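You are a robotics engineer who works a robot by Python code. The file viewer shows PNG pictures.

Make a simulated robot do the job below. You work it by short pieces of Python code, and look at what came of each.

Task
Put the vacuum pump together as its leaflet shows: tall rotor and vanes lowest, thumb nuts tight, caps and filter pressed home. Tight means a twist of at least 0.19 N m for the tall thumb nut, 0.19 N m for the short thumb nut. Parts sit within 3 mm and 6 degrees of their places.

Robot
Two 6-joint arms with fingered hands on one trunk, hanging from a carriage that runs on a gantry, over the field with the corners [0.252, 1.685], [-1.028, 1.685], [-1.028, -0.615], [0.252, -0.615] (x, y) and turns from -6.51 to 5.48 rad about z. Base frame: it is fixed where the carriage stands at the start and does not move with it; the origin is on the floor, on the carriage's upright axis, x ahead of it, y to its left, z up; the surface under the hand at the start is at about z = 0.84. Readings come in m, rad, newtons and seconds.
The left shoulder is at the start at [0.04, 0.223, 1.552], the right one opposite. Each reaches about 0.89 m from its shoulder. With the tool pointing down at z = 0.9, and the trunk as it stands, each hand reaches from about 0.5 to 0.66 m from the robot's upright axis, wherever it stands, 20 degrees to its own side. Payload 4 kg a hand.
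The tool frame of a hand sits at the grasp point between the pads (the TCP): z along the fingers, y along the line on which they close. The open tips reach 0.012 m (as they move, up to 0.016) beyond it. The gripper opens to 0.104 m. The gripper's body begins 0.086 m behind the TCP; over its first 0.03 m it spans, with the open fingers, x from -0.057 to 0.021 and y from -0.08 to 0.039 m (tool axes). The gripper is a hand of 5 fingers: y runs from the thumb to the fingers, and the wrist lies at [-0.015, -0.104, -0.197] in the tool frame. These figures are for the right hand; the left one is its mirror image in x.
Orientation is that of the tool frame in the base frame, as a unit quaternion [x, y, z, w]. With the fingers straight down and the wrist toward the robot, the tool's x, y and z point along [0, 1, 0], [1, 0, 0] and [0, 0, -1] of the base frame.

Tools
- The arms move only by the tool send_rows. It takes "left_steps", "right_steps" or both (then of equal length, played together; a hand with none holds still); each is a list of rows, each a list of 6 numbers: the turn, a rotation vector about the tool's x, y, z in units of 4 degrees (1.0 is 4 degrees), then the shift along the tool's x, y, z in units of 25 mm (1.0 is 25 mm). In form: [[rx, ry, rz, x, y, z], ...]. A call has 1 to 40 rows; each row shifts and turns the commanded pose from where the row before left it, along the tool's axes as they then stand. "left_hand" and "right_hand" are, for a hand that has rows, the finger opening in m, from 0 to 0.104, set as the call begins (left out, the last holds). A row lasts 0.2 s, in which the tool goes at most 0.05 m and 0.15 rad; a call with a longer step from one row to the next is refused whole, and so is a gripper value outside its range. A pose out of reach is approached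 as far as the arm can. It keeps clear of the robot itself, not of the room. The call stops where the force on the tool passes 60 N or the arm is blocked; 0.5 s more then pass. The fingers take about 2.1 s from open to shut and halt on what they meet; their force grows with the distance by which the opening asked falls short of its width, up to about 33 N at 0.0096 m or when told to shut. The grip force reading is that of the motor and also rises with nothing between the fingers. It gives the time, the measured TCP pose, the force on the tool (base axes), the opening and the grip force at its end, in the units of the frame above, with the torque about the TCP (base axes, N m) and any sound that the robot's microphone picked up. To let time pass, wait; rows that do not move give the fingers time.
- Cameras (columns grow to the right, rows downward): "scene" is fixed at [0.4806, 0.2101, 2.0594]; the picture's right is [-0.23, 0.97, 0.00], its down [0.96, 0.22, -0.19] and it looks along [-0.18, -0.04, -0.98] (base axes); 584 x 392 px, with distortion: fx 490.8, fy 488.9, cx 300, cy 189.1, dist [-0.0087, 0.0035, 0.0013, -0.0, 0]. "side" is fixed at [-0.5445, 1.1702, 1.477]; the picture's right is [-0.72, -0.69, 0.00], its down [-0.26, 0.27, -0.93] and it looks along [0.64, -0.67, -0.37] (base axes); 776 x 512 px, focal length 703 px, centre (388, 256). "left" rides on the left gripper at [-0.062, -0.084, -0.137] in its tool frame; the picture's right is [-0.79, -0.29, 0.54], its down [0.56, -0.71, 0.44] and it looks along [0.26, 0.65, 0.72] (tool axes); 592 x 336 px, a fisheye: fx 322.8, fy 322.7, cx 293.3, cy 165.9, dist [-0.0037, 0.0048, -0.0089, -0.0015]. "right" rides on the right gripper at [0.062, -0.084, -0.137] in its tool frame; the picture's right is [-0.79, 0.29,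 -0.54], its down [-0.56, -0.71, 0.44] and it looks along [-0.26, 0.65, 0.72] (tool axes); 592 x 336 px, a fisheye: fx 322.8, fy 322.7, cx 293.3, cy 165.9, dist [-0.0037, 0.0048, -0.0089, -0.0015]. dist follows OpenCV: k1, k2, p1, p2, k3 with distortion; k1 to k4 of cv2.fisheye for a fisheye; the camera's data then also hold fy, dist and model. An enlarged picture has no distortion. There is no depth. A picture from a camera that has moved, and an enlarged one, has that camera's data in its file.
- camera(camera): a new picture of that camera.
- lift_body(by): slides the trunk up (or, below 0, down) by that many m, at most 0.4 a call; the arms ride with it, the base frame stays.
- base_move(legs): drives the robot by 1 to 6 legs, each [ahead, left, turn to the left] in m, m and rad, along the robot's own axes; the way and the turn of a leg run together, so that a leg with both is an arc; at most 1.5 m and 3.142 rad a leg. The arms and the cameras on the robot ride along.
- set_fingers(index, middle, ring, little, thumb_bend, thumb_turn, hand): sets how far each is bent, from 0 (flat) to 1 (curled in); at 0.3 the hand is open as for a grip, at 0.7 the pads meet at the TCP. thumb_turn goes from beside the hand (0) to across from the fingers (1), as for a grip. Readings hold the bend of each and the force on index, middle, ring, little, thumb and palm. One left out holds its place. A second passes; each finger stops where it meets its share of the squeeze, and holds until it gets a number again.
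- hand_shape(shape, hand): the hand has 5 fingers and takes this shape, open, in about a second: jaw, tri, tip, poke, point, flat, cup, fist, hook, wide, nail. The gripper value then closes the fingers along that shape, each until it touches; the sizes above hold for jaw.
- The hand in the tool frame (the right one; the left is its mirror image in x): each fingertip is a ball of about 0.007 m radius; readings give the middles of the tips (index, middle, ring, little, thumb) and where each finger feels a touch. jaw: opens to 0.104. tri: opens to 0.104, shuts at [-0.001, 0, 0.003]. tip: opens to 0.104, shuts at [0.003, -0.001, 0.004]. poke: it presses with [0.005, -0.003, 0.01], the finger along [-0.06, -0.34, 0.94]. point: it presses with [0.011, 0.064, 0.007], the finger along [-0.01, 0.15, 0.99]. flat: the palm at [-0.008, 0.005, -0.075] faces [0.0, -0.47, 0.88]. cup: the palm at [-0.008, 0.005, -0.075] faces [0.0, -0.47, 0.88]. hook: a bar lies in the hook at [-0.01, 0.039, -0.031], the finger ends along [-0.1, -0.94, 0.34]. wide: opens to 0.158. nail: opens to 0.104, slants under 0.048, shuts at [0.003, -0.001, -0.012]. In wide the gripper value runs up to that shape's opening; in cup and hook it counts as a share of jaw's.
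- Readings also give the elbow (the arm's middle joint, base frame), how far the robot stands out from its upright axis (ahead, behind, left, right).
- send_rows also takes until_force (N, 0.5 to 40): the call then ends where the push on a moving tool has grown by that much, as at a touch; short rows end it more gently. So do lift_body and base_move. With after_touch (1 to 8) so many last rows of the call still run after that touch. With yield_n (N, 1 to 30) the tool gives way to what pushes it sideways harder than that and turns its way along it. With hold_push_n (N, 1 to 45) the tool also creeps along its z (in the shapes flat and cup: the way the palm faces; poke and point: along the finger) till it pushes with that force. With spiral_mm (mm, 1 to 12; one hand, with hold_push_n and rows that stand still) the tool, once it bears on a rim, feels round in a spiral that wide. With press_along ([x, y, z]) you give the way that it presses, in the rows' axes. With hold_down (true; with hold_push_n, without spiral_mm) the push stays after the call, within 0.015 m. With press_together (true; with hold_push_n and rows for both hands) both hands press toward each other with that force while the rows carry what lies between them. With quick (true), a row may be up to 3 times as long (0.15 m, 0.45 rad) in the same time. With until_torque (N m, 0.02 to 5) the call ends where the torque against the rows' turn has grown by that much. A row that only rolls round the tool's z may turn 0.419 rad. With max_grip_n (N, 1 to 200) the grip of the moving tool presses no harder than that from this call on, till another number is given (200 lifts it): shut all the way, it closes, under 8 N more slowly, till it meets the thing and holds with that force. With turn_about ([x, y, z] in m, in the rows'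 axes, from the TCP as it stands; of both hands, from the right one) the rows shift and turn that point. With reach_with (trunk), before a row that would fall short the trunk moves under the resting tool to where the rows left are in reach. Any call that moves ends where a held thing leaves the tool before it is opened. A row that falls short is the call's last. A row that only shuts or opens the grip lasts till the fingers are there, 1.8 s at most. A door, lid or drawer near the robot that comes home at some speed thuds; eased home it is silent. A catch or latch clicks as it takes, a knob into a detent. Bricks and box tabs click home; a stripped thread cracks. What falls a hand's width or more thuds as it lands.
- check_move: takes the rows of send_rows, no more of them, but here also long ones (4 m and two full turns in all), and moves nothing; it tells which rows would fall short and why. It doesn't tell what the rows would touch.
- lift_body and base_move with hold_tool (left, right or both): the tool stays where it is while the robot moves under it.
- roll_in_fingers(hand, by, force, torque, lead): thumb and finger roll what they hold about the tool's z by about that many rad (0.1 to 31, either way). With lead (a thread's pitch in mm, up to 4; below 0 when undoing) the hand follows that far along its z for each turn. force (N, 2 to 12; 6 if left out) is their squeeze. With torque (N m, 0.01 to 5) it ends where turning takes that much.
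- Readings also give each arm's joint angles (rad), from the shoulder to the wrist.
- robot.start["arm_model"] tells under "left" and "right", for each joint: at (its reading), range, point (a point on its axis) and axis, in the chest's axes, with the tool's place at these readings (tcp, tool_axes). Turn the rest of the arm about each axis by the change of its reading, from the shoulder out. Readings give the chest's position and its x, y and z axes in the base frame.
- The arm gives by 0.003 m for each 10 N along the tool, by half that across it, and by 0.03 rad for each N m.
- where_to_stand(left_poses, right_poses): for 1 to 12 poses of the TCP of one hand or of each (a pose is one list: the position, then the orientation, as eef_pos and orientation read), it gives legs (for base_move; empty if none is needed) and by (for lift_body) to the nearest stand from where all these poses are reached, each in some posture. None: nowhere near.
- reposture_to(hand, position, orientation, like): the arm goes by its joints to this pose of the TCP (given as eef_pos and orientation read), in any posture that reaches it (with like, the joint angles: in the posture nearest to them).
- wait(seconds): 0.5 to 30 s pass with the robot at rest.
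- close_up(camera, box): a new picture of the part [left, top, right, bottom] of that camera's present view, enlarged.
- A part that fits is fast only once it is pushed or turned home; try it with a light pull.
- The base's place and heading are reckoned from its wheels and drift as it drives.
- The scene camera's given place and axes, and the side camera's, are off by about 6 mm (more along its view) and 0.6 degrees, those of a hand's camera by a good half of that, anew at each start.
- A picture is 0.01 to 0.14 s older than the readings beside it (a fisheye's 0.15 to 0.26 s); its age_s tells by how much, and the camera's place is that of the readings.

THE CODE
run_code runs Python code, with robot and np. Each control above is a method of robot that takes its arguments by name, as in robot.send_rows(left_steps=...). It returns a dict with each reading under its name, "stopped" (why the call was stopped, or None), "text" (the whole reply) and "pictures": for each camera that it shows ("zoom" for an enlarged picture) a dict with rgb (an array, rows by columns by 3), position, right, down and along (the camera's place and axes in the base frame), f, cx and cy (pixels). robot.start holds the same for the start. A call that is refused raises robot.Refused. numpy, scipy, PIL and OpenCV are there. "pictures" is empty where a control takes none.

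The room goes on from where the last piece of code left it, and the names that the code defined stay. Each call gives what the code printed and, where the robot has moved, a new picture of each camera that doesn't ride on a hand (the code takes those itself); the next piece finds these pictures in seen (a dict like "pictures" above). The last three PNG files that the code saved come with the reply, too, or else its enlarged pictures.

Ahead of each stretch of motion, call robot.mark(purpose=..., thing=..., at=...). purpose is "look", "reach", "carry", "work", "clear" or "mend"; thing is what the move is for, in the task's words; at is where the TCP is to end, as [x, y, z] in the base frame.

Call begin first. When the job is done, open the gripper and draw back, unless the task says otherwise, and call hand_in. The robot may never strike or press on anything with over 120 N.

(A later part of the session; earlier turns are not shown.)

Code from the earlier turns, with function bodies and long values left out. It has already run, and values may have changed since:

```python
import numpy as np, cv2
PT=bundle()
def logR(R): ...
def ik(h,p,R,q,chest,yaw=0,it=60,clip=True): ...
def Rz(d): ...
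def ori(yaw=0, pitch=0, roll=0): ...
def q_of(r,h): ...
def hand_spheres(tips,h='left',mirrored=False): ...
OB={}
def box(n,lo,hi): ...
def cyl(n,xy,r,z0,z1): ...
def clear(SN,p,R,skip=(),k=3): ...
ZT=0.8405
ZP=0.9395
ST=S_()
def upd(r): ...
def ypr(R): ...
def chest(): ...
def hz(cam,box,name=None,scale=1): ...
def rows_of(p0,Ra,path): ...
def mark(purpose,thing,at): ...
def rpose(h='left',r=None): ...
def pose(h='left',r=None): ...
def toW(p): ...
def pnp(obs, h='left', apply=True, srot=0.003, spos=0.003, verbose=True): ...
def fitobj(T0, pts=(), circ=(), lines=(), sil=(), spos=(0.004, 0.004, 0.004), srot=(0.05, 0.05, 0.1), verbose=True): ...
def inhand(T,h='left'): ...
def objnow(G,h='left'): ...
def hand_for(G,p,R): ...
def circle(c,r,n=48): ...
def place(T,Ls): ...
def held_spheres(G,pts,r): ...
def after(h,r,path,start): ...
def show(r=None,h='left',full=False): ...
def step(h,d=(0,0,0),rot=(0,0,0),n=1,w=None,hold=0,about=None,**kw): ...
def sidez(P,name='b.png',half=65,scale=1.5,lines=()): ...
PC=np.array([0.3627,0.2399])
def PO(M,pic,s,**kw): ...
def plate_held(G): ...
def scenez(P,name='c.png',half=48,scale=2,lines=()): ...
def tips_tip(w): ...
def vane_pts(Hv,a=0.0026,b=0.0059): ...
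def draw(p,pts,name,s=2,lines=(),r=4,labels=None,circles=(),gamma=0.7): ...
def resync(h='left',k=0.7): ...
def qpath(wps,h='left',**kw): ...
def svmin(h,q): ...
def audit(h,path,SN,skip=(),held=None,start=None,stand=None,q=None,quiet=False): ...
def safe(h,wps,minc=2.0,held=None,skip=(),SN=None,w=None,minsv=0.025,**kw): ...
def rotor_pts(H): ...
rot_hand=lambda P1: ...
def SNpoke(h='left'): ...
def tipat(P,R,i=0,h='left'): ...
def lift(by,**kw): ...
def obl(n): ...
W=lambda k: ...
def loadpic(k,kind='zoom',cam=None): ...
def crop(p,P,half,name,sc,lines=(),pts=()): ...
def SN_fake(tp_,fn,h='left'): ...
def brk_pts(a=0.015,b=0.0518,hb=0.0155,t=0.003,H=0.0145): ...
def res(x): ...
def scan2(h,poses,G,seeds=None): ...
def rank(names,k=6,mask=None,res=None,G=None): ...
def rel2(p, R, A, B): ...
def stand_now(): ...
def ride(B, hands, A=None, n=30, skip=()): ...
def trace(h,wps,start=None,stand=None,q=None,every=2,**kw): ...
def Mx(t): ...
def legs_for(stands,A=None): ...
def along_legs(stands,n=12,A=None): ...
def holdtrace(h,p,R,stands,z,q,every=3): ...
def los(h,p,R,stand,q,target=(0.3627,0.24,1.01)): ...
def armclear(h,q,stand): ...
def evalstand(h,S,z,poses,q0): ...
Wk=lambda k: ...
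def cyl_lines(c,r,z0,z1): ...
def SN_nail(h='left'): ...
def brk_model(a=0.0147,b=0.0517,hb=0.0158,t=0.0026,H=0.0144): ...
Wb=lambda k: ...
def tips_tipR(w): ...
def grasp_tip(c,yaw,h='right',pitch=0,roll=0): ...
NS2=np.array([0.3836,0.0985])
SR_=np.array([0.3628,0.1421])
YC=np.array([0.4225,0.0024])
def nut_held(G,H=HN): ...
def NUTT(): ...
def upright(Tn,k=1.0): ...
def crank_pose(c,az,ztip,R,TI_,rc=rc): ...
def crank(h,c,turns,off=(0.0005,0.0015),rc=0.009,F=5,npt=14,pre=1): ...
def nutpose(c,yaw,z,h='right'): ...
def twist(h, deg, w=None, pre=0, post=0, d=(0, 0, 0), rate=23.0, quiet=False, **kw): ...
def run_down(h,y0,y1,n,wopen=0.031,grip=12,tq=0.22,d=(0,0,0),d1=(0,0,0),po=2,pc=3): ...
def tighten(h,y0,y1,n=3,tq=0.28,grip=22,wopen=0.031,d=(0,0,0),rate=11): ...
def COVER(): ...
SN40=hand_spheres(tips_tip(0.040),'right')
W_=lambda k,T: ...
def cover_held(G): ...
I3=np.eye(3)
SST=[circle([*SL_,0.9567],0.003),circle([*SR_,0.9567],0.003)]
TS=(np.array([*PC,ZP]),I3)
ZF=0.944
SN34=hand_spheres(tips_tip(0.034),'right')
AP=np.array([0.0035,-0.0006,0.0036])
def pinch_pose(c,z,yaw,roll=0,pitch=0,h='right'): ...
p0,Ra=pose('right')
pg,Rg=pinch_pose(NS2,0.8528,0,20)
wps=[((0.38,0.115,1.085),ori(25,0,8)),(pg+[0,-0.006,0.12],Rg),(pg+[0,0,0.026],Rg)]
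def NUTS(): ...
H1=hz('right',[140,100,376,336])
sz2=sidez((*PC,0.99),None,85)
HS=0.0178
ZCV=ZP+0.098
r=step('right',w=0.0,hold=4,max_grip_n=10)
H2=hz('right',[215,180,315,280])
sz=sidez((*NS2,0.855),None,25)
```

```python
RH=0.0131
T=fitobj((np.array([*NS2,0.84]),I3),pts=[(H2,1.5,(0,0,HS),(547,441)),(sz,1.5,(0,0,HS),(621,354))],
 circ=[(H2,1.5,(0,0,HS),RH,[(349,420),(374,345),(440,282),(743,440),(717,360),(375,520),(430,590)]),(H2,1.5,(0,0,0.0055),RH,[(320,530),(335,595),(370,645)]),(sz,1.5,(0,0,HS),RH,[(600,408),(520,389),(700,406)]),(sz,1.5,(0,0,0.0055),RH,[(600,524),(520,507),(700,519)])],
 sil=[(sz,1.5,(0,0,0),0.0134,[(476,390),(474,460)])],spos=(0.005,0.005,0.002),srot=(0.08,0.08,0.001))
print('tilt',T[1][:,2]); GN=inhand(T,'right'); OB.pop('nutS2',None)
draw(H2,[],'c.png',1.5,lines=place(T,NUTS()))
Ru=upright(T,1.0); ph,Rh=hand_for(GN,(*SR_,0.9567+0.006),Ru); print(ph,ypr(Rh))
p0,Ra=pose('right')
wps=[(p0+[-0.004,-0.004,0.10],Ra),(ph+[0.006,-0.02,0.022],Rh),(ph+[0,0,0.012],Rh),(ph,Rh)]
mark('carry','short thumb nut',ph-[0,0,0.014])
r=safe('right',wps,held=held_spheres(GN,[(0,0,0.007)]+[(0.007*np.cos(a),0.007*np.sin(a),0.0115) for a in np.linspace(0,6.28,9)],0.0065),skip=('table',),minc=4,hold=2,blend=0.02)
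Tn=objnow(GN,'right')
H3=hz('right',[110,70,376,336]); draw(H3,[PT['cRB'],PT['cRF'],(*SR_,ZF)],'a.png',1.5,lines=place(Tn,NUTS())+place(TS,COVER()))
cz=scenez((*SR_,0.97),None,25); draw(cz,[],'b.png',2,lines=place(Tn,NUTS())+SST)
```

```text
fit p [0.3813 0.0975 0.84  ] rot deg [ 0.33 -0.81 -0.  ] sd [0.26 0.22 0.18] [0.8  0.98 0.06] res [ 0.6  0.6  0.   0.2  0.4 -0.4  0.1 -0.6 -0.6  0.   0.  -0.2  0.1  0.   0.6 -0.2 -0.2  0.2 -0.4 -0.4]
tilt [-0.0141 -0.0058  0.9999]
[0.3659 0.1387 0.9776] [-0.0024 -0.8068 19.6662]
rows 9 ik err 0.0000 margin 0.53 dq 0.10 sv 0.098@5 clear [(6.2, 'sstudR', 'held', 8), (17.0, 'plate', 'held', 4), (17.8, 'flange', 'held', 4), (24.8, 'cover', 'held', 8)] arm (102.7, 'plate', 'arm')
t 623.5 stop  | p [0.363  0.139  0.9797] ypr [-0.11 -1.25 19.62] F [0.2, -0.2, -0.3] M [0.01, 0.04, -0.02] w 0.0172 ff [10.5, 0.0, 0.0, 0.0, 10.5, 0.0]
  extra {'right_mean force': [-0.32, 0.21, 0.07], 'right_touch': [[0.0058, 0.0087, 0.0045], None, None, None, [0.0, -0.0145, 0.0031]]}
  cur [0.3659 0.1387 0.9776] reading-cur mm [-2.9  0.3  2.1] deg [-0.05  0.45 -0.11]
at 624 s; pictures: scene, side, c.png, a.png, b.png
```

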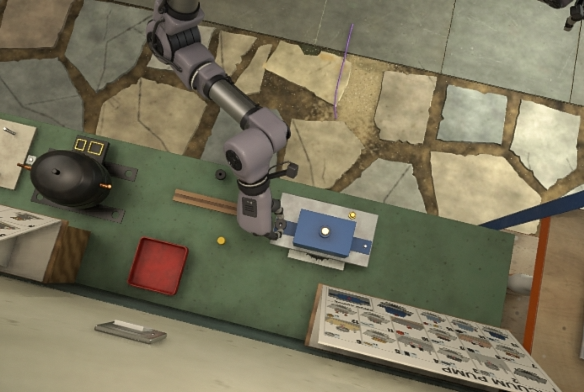

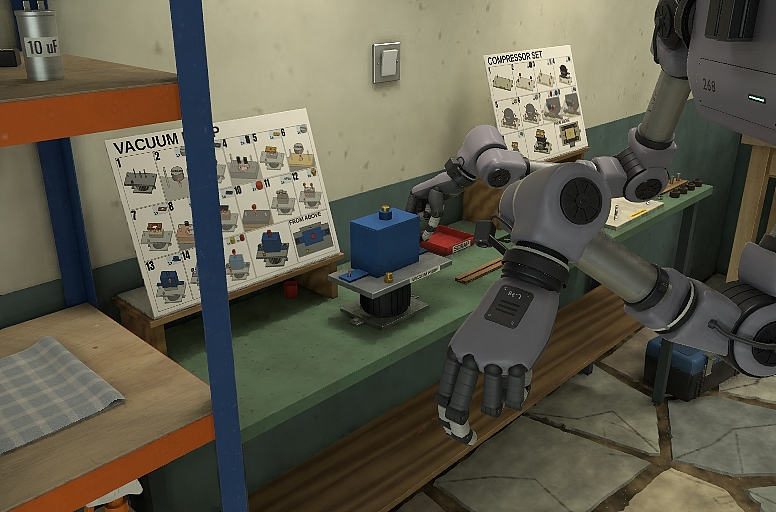

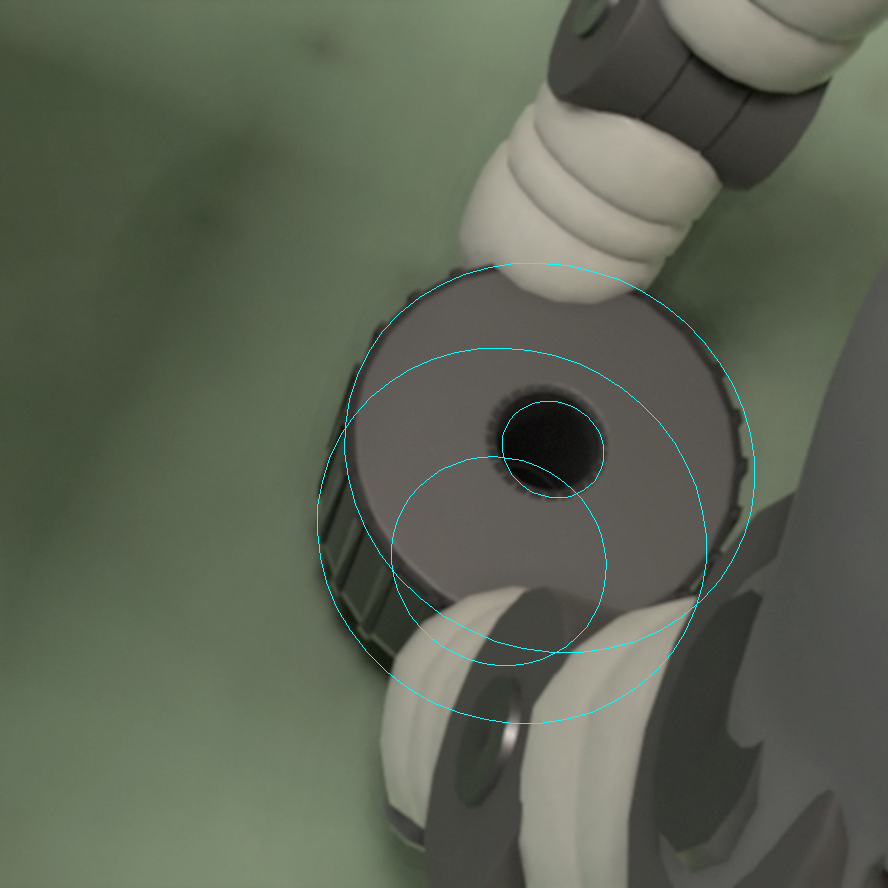

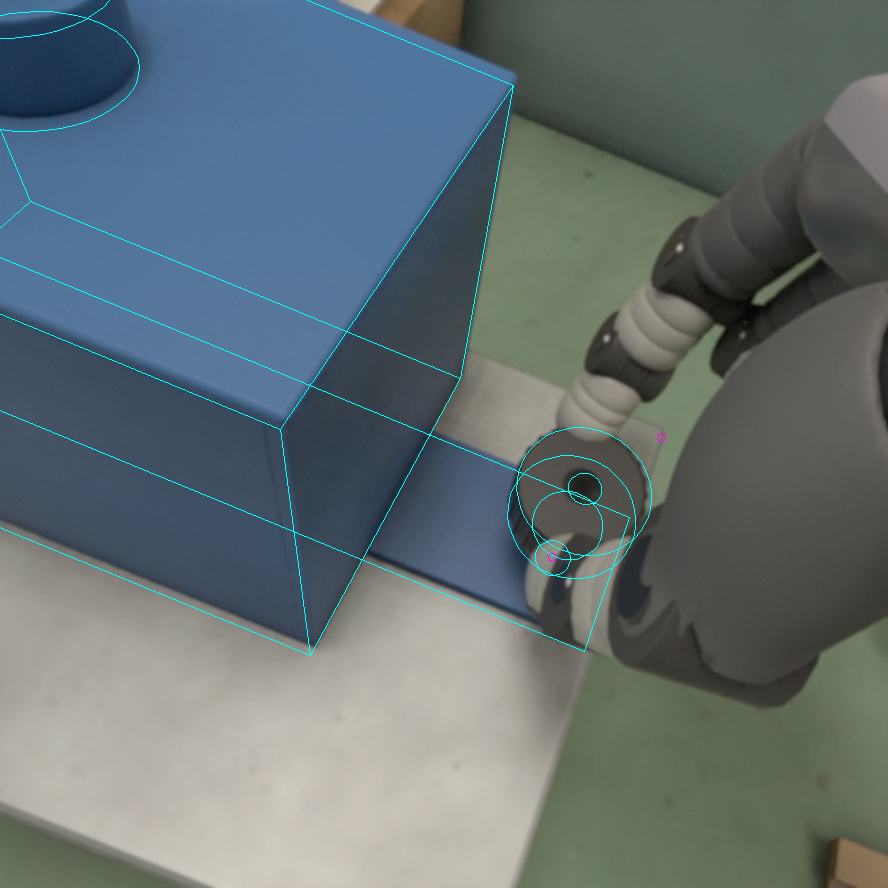

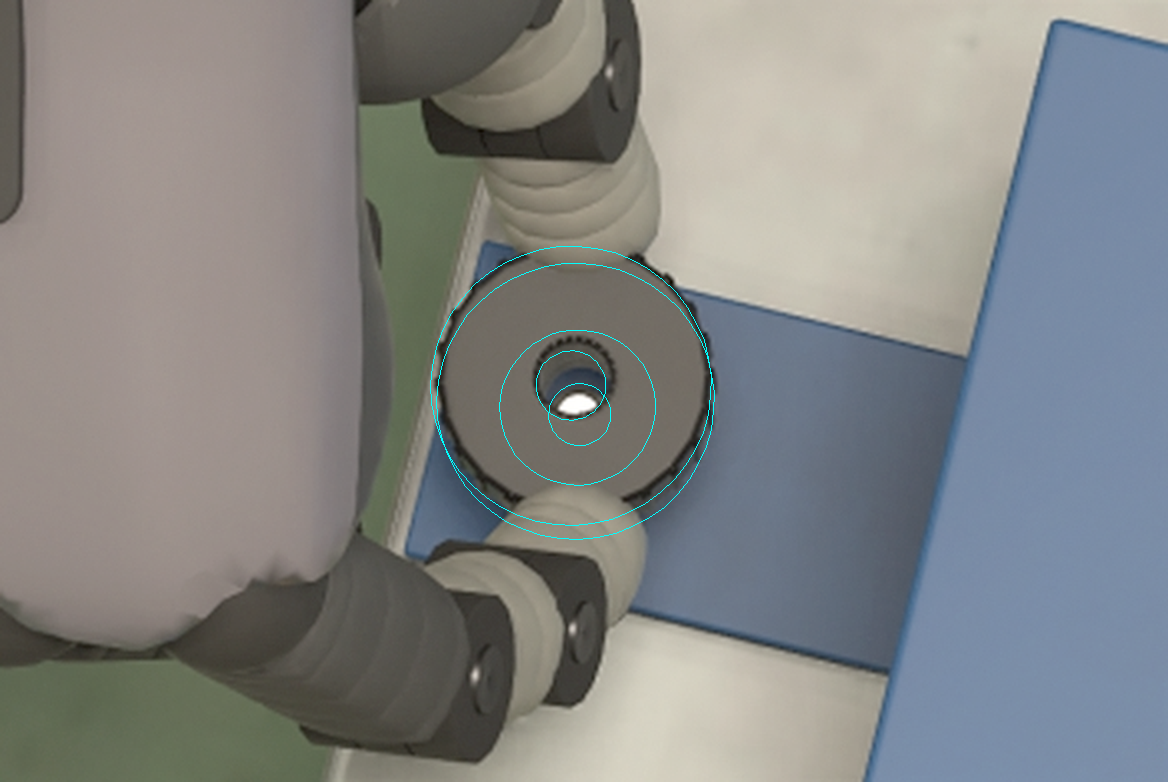

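```python
p0,Ra=pose('right'); ST.cur['right']=(p0+[-0.0007,0.00015,0],Ra)
tg=np.array([*SR_,0.9567])
path=[hand_for(GN,tg+[0.0001,0,dz],Ru) for dz in (0.004,0.002,0.0005,-0.001,-0.003,-0.005,-0.0065,-0.0077,-0.0088,-0.0098,-0.0108,-0.0118,-0.0128)]
st=pose('right'); r=upd(robot.send_rows(right_steps=rows_of(*st,path),until_force=2.5)); after('right',r,path,st); show(r,'right',True)
Tn=objnow(GN,'right'); print(Tn[0])
cz=scenez((*SR_,0.96),None,25); draw(cz,[],'b.png',2,lines=SST)
sz=sidez((*SR_,0.955),None,25); draw(sz,[],'a.png',1.5,lines=place((np.array([*SR_,ZF]),I3),NUTS()))
```

```text
t 626.0 stop stopped in row 10 (right hand): the force on the tool changed by as much as was asked; the commanded pose now lies on the row's line, as far along as  | p [0.3654 0.1375 0.9663] ypr [-0.27 -1.28 19.61] F [-0.1, -0.8, 1.2] M [-0.02, 0.04, -0.02] w 0.0174 ff [10.5, 0.0, 0.1, 0.0, 11.0, 0.0]
  extra {'right_touch': [[0.0061, 0.0091, 0.004], None, None, None, [0.0011, -0.0136, 0.0033]]}
  cur [0.366  0.1387 0.9663] reading-cur mm [-0.6 -1.2  0. ] deg [-0.05  0.47 -0.27]
t 626.0 stop stopped in row 10 (right hand): the force on the tool changed by as much as was asked; the commanded pose now lies on the row's line, as far along as  | p [0.3654 0.1375 0.9663] ypr [-0.27 -1.28 19.61] F [-0.1, -0.8, 1.2] M [-0.02, 0.04, -0.02] w 0.0174 ff [10.5, 0.0, 0.1, 0.0, 11.0, 0.0]
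  tips [[0.0071, 0.0139, 0.0035], [-0.0094, -0.0019, -0.0595], [-0.0274, -0.0046, -0.0663], [-0.0438, -0.0072, -0.0712], [0.0005, -0.0189, 0.0033]] bend [0.65, 1.0, 1.0, 1.0, 0.62, 1.0] q [-0.155, 0.445, 0.0, 1.904, 0.044, -1.136, 1.189] chest [-0.2562, 0.0619, 1.4186]
  extra {'right_touch': [[0.0061, 0.0091, 0.004], None, None, None, [0.0011, -0.0136, 0.0033]]}
[0.3629 0.1421 0.9514]
at 626 s; pictures: scene, side, b.png, a.png
```

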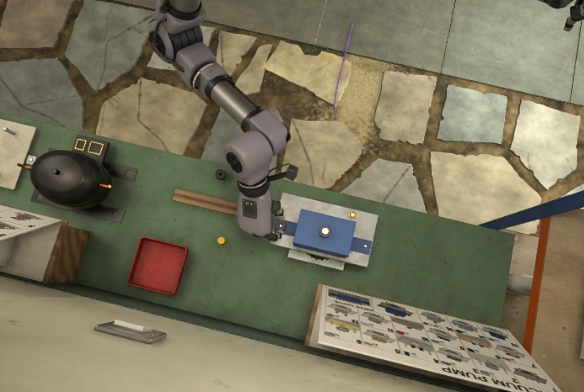

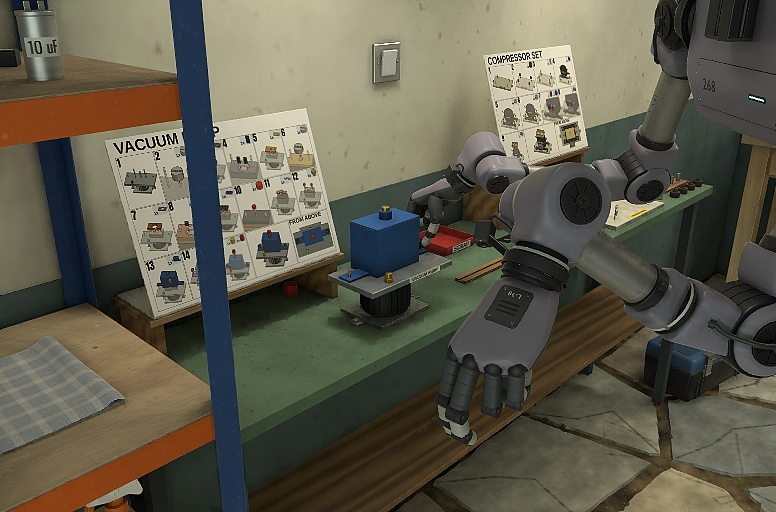

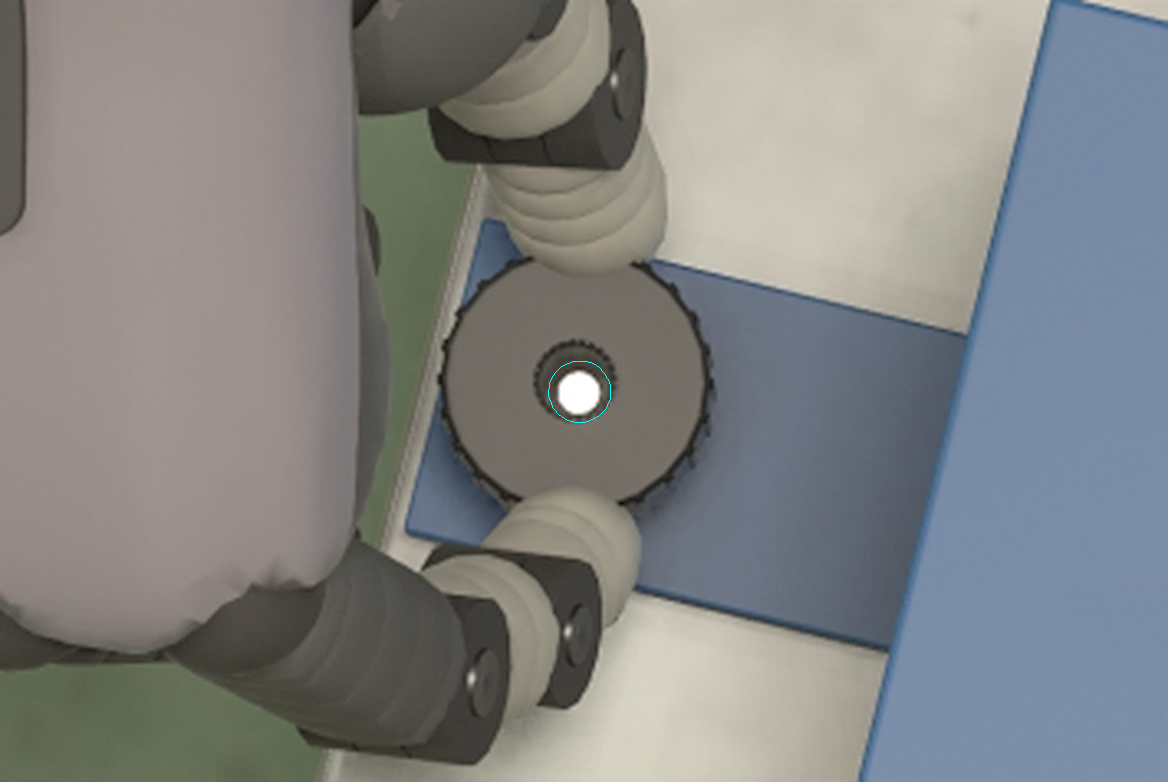

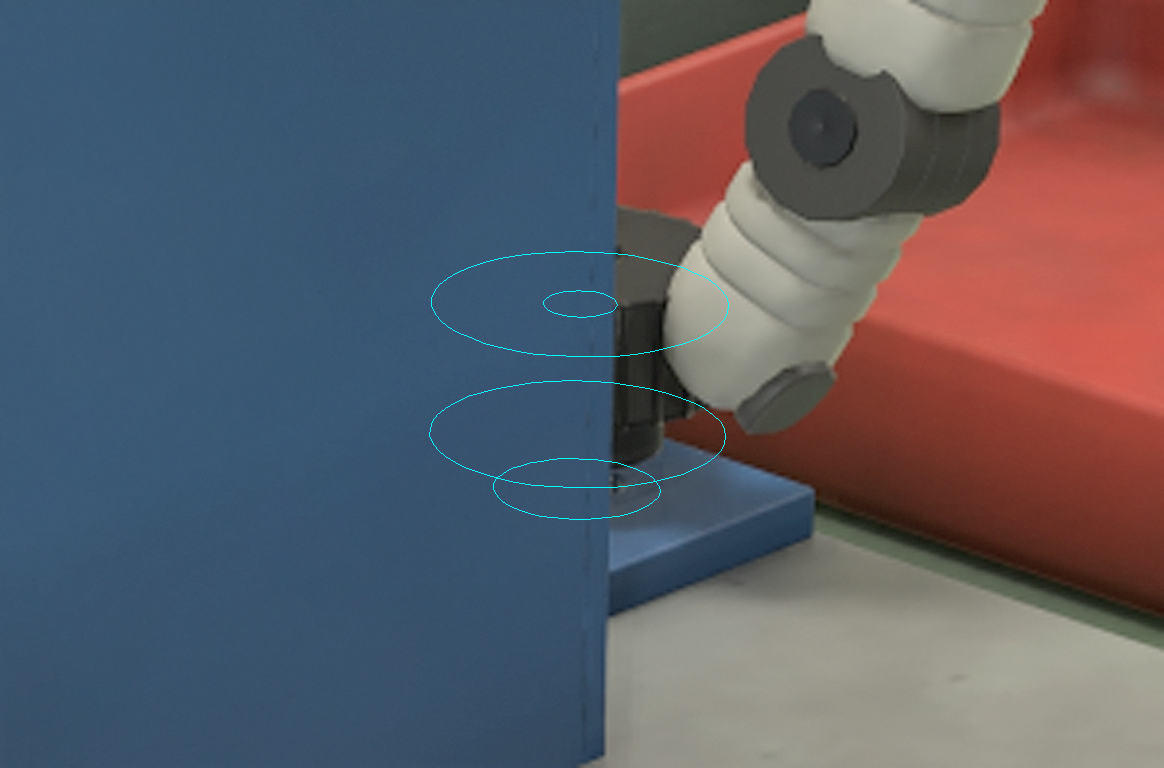

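```python
p0,Ra=pose('right'); ST.cur['right']=(np.r_[p0[:2],0.9636],Ra)
AP=np.array([0.0033,-0.0012,0.0036])
def vtwist(h,c,deg,w=None,pre=0,to=None,rate=14.0,quiet=False,dry=False,**kw):
    # deg>0: clockwise from above about the upright axis through c; to: pose that the hand takes in the last leading row
    st=pose(h); p0,Ra=to or st; c=np.r_[c,0]; n=int(np.ceil(abs(deg)/rate-1e-6))
    path=[st]*max(pre-1,0)+([(p0,Ra)] if pre else [])
    u=np.linspace(0,1,n+1)[1:]
    for t in u: Q=Rz(-deg*t); path.append((c+Q@(p0-c),Q@Ra))
    if dry: return audit(h,path,dry,skip=('sstudR','sstudL','flange','plate'))
    a={h+'_steps':rows_of(*st,path)}
    if w is not None: a[h+'_hand']=float(w)
    if abs(deg)/n>8.4: a['quick']=True
    r=upd(robot.send_rows(**a,**kw)); end=path[-1]
    if r['stopped'] or any('out of reach' in k for k in r):
        Q=Rz(np.degrees(logR(rpose(h)[1]@Ra.T)[2])); end=(c+Q@(p0-c),Q@Ra)
    ST.cur[h]=end
    rp,rR=rpose(h); F=np.array(r[h+'_wrist_force']); M=np.array(r[h+'_moment']); mz=M[2]-np.cross(np.r_[c[:2]-end[0][:2],0],F)[2]
    if not quiet: print('t %.1f yaw %.1f F'%(r['t'],ypr(rR)[0]),F,'Mz %.2f (%.3f)'%(M[2],mz),'w',r[h+'_width'],'ff',r[h+'_finger forces'],'d',np.round(1000*(rp-end[0]),1),(r['stopped'] or '')[:110],{k:v for k,v in r.items() if k in('heard',) or 'reach' in k})
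    return r
def cycle(h,c,z,y0,y1,roll,wopen=0.034,grip=12,tq=0.22,rate=14,pc=3,dxy=(0,0),verbose=False):
    yaw=ypr(pose(h)[1])[0]; to=pinch_pose(np.array(c)+dxy,z,yaw,roll,h=h)
    r=vtwist(h,np.array(c)+dxy,yaw-y0,w=wopen,pre=2,to=to,quiet=not verbose)
    if r['stopped'] or np.linalg.norm(r[h+'_wrist_force'])>4: show(r,h); raise RuntimeError('back stroke')
    return vtwist(h,np.array(c)+dxy,y0-y1,w=0.0,pre=pc,rate=rate,max_grip_n=grip,until_torque=tq)
mark('work','short thumb nut',pinch_pose(SR_,0.9575,0,20)[0])
p0,Ra=pose('right')
r=vtwist('right',SR_,56,pre=1,to=(p0-[0,0,0.0006],Ra),rate=8,until_torque=0.22)
cz=scenez((*SR_,0.99),None,40); draw(cz,[],'a.png',2)
r=vtwist('right',SR_,-91,w=0.034,pre=2,to=pinch_pose(SR_,0.961,-56,20)); show(r,'right',True)
cz=scenez((*SR_,0.97),None,30); draw(cz,[],'b.png',2,lines=SST)
sz=sidez((*SR_,0.955),None,25); draw(sz,[],'c.png',1.5,lines=place((np.array([*SR_,ZF]),I3),NUTS()))
```

```text
t 628.1 yaw -55.9 F [-0.2  1.4  1.5] Mz 0.01 (0.008) w 0.0181 ff [9.5, 0.1, 0.0, 0.1, 10.7, 0.0] d [-1.9 -1.4  4.2]  {}
t 631.4 yaw 34.9 F [-0.2  0.1 -0.4] Mz 0.01 (0.010) w 0.0344 ff [0.1, 0.1, 0.0, 0.0, 0.1, 0.1] d [-2.6 -0.6  3.5]  {}
t 631.4 stop  | p [0.3637 0.1386 0.9668] ypr [34.94 -0.28 19.71] F [-0.2, 0.1, -0.4] M [-0.02, 0.0, 0.01] w 0.0344 ff [0.1, 0.1, 0.0, 0.0, 0.1, 0.1]
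  tips [[0.0078, 0.0227, 0.0045], [-0.0103, -0.0029, -0.0481], [-0.0261, -0.0064, -0.0557], [-0.0419, -0.0108, -0.0619], [0.0003, -0.0251, 0.0034]] bend [0.58, 0.93, 0.95, 0.96, 0.57, 1.0] q [-0.183, 0.723, 0.0, 1.855, 0.696, -0.89, 0.56] chest [-0.2561, 0.0619, 1.4186]
at 631 s; pictures: scene, side, a.png, b.png, c.png
```

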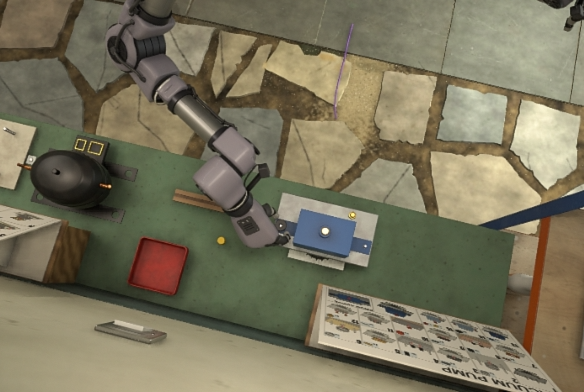

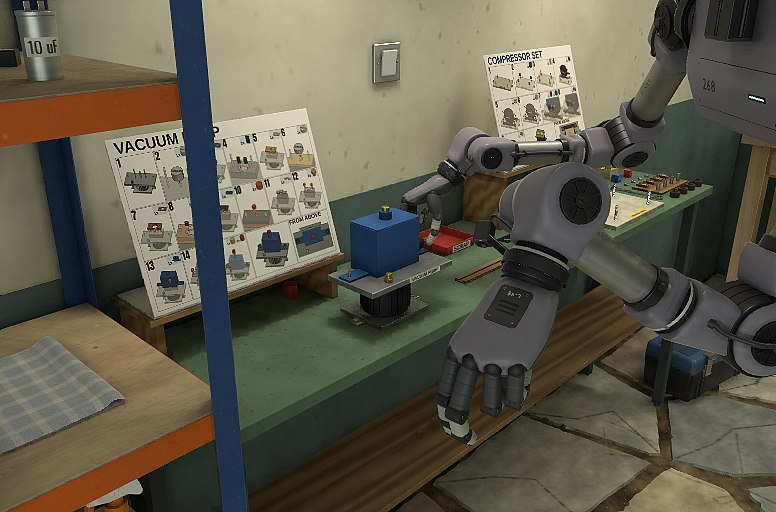

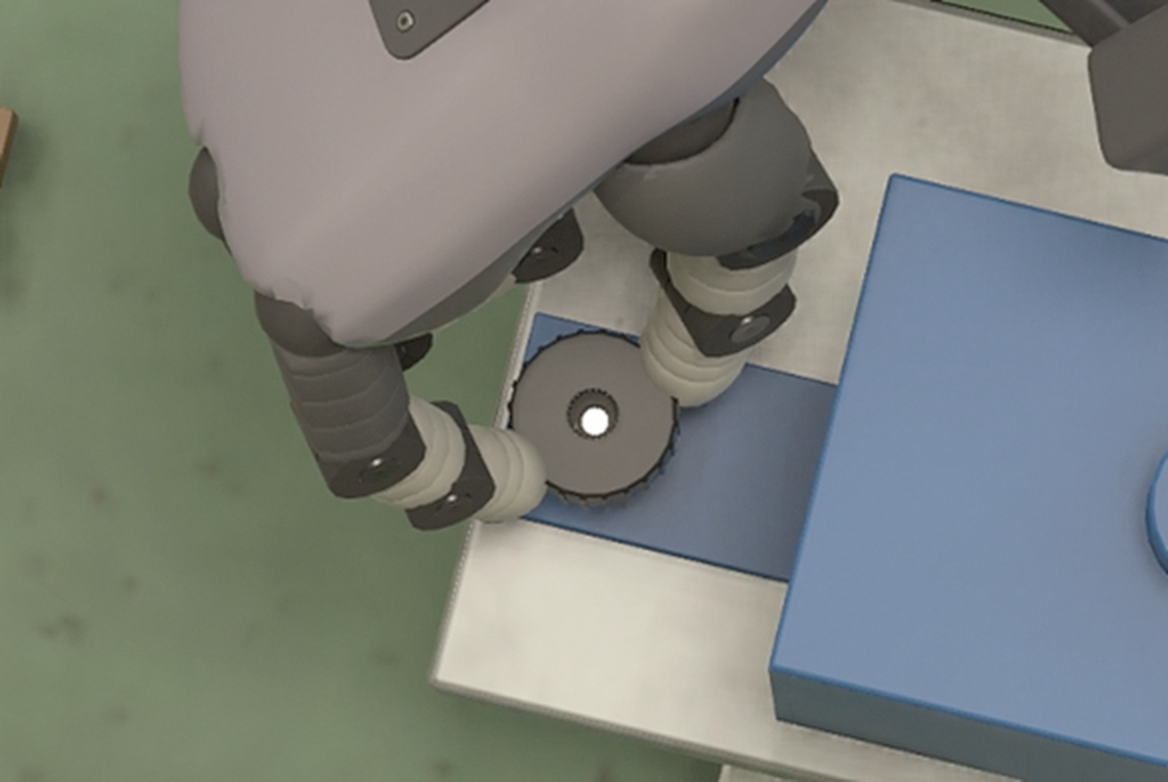

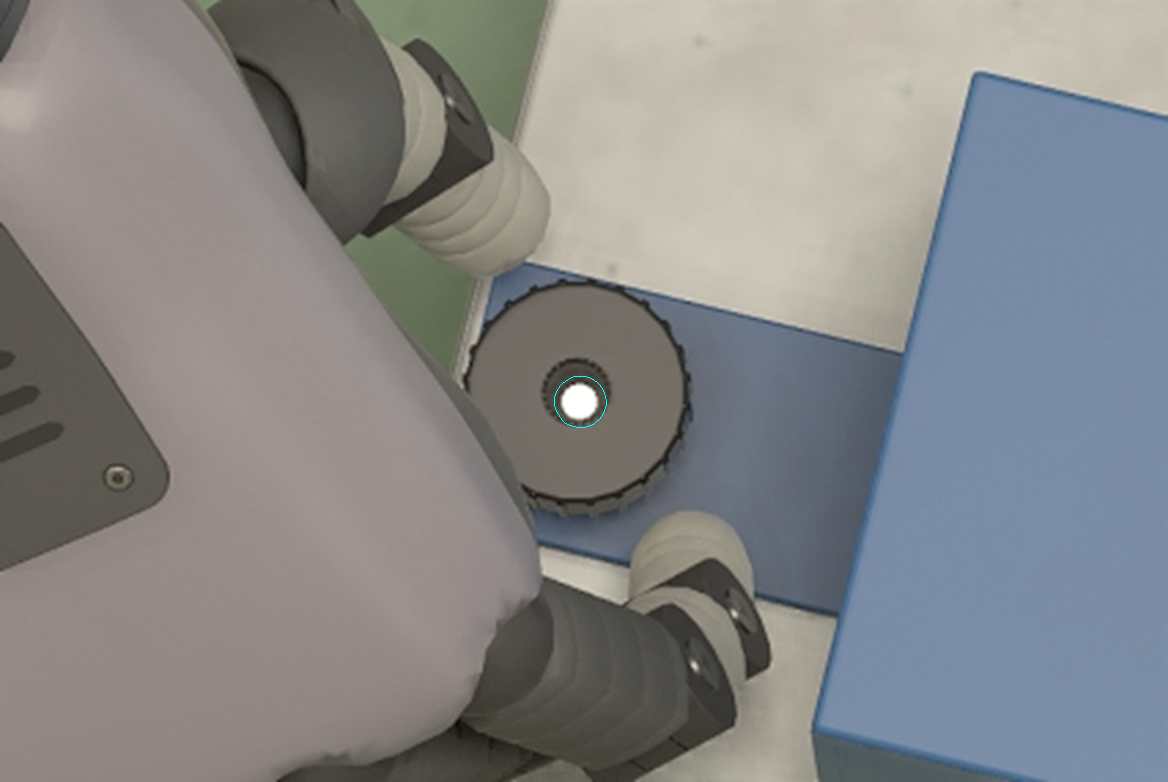

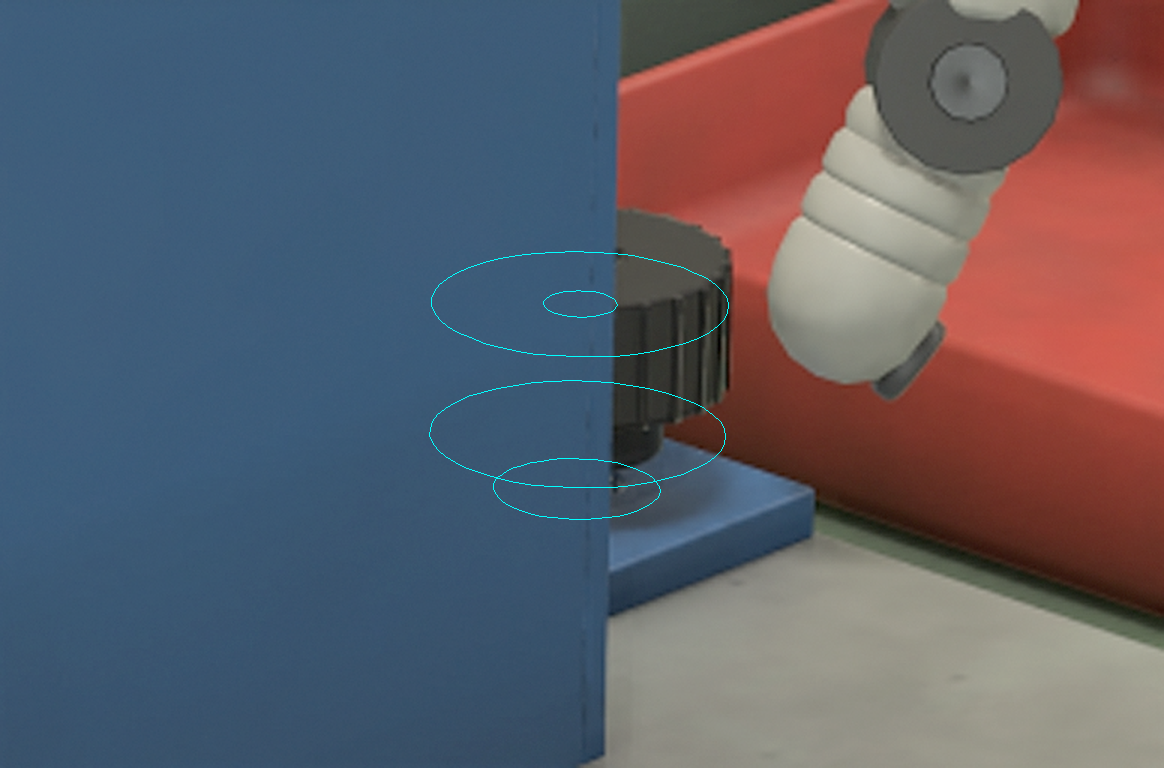

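```python
for i in range(8):
    r=cycle('right',SR_,0.9602-0.00024*i,36,-55,20)
    if r['stopped'] or r['right_moment'][2]>0.12: break
sz=sidez((*SR_,0.955),None,25); draw(sz,[],'c.png',1.5,lines=place((np.array([*SR_,ZF]),I3),NUTS()))
H4=hz('right',[215,180,315,280]); draw(H4,[],'a.png',1.5,lines=place((np.array([*SR_,ZF+0.0026]),I3),NUTS()))
```

```text
t 635.6 yaw -55.2 F [4.2 2.7 0.3] Mz 0.04 (0.047) w 0.021 ff [11.0, 0.0, 0.0, 0.0, 10.1, 0.1] d [-0.8  0.4  2.3]  {}
t 642.0 yaw -55.2 F [5.2 1.7 0.8] Mz 0.03 (0.043) w 0.0154 ff [12.6, 0.0, 0.1, 0.1, 11.0, 0.0] d [-1.4  0.7  4.7]  {}
t 649.0 yaw -55.4 F [ 4.4  1.7 -0.2] Mz 0.04 (0.050) w 0.0197 ff [12.0, 0.0, 0.1, 0.0, 9.7, 0.0] d [-1.9  2.6  5.4]  {}
t 655.7 yaw -55.2 F [ 5.8  0.1 -0.2] Mz 0.03 (0.050) w 0.0186 ff [12.3, 0.0, 0.1, 0.0, 8.5, 0.0] d [-0.4  0.8  5.6]  {}
t 663.1 yaw -55.2 F [5.9 0.6 0. ] Mz 0.00 (0.019) w 0.0185 ff [13.6, 0.1, 0.0, 0.0, 9.1, 0.0] d [-0.3  2.8  7. ]  {}
t 669.9 yaw -55.4 F [3.4 0.2 3.8] Mz -0.01 (0.001) w 0.0156 ff [8.6, 0.1, 0.0, 0.0, 11.9, 0.0] d [-1.5  2.8 11.6]  {}
t 677.0 yaw -55.0 F [3.8 0.6 3.7] Mz 0.04 (0.051) w 0.0165 ff [9.0, 0.0, 0.1, 0.0, 18.9, 0.1] d [-0.6  2.6 11.3]  {}
t 684.2 yaw -55.1 F [7.8 3.1 1.5] Mz 0.05 (0.068) w 0.0148 ff [10.5, 0.1, 0.0, 0.1, 7.8, 0.0] d [ 0.9  4.  12.5]  {}
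at 684 s; pictures: scene, side, c.png, a.png
```

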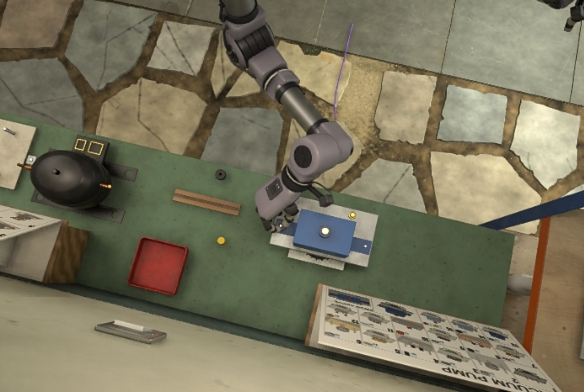

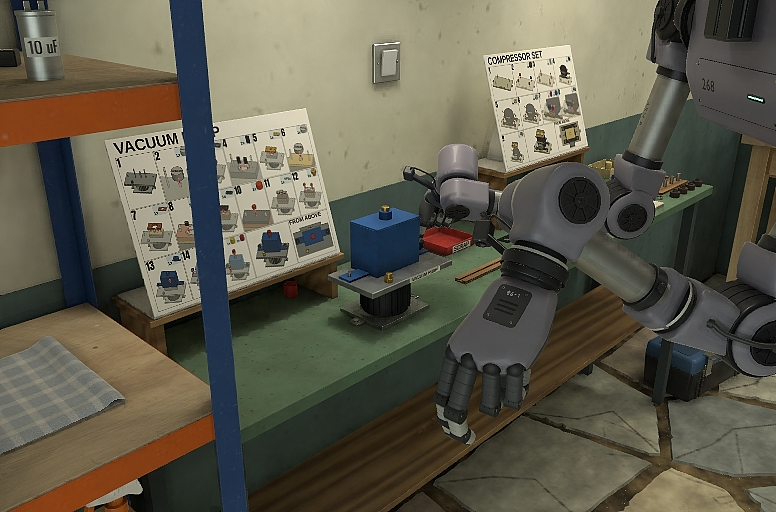

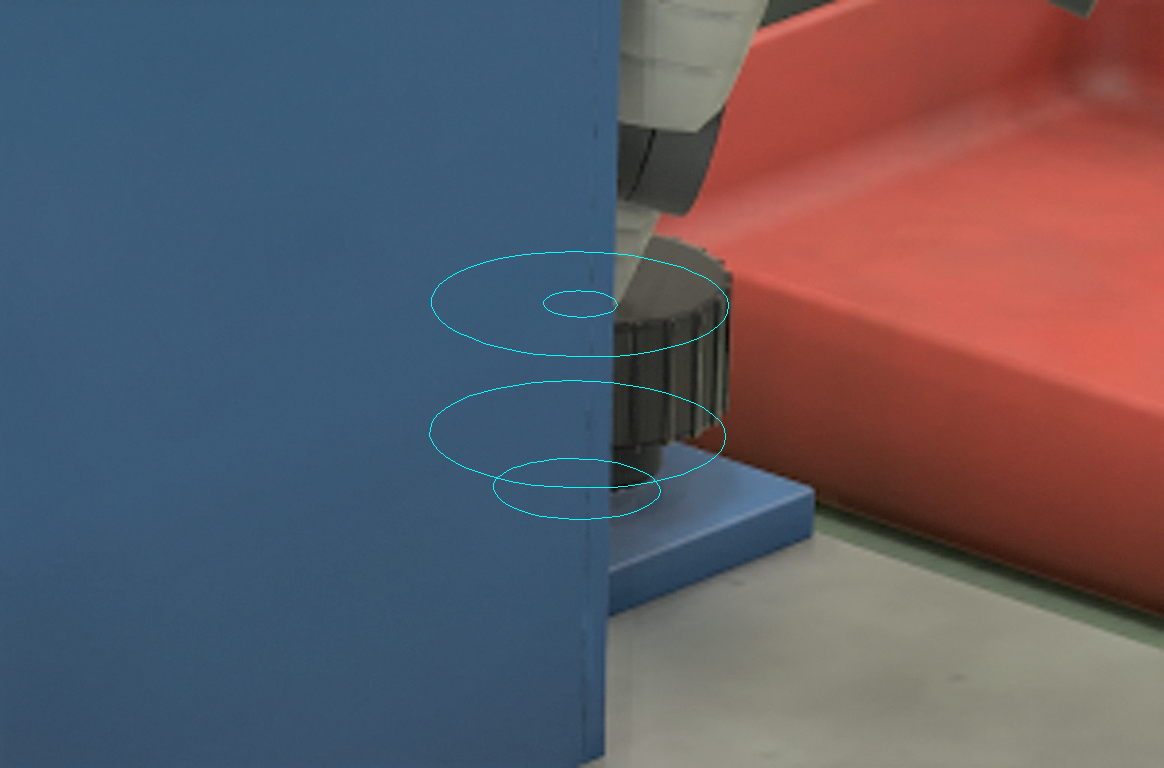

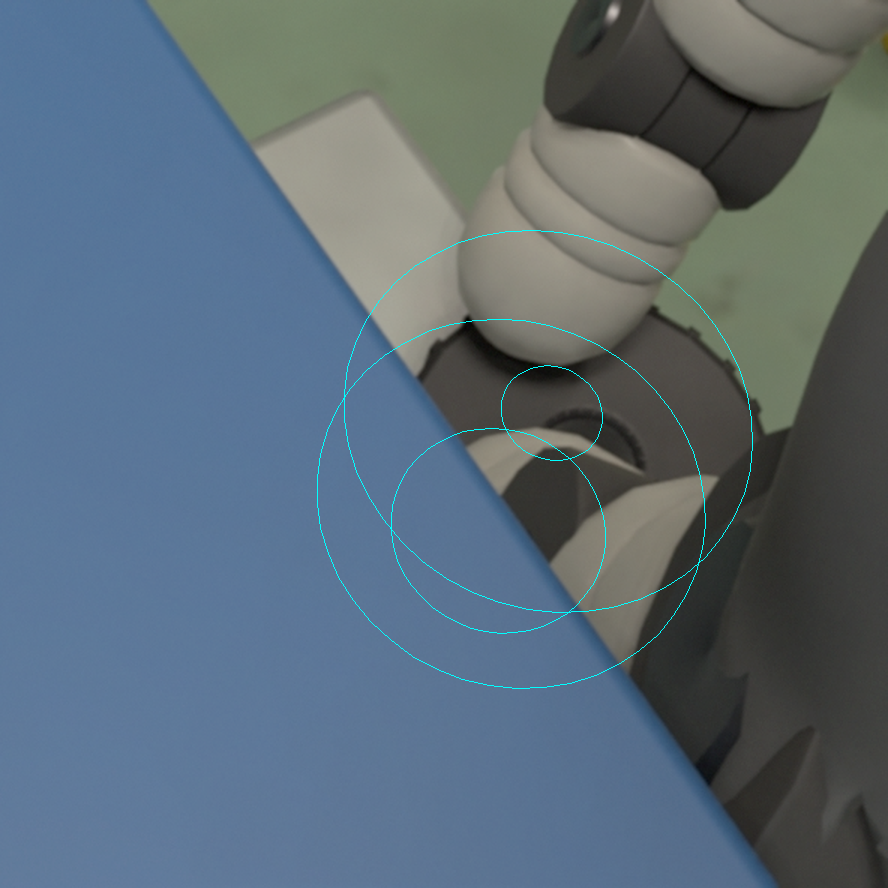

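```python
p0,Ra=pose('right')
r=vtwist('right',SR_+[0,-0.002],-91,w=0.035,pre=2,to=(p0+[0,-0.002,0],Ra),rate=8.3); show(r,'right',True)
cz=scenez((*SR_,0.97),None,30); draw(cz,[],'b.png',2,lines=SST)
sz=sidez((*SR_,0.955),None,25); draw(sz,[],'c.png',1.5,lines=place((np.array([*SR_,ZF]),I3),NUTS()))
print(rpose('right')[0]-pinch_pose(SR_,0.958,36,20)[0])
```

```text
t 688.8 yaw 35.9 F [ 0.5  0.3 -0.5] Mz 0.00 (0.002) w 0.0355 ff [0.0, 0.1, 0.1, 0.1, 0.0, 0.1] d [-2.5  3.3 10. ]  {}
t 688.8 stop  | p [0.3638 0.1406 0.9708] ypr [35.91 -0.17 19.83] F [0.5, 0.3, -0.5] M [-0.01, 0.03, 0.0] w 0.0355 ff [0.0, 0.1, 0.1, 0.1, 0.0, 0.1]
  tips [[0.0083, 0.023, 0.0037], [-0.0104, -0.0042, -0.0476], [-0.0251, -0.0076, -0.0551], [-0.0421, -0.009, -0.0619], [-0.0001, -0.0262, 0.0031]] bend [0.56, 0.93, 0.95, 0.96, 0.55, 1.0] q [-0.182, 0.73, 0.0, 1.862, 0.714, -0.892, 0.546] chest [-0.2559, 0.0627, 1.4191]
[-0.0025  0.0013  0.0105]
at 689 s; pictures: scene, side, b.png, c.png
```

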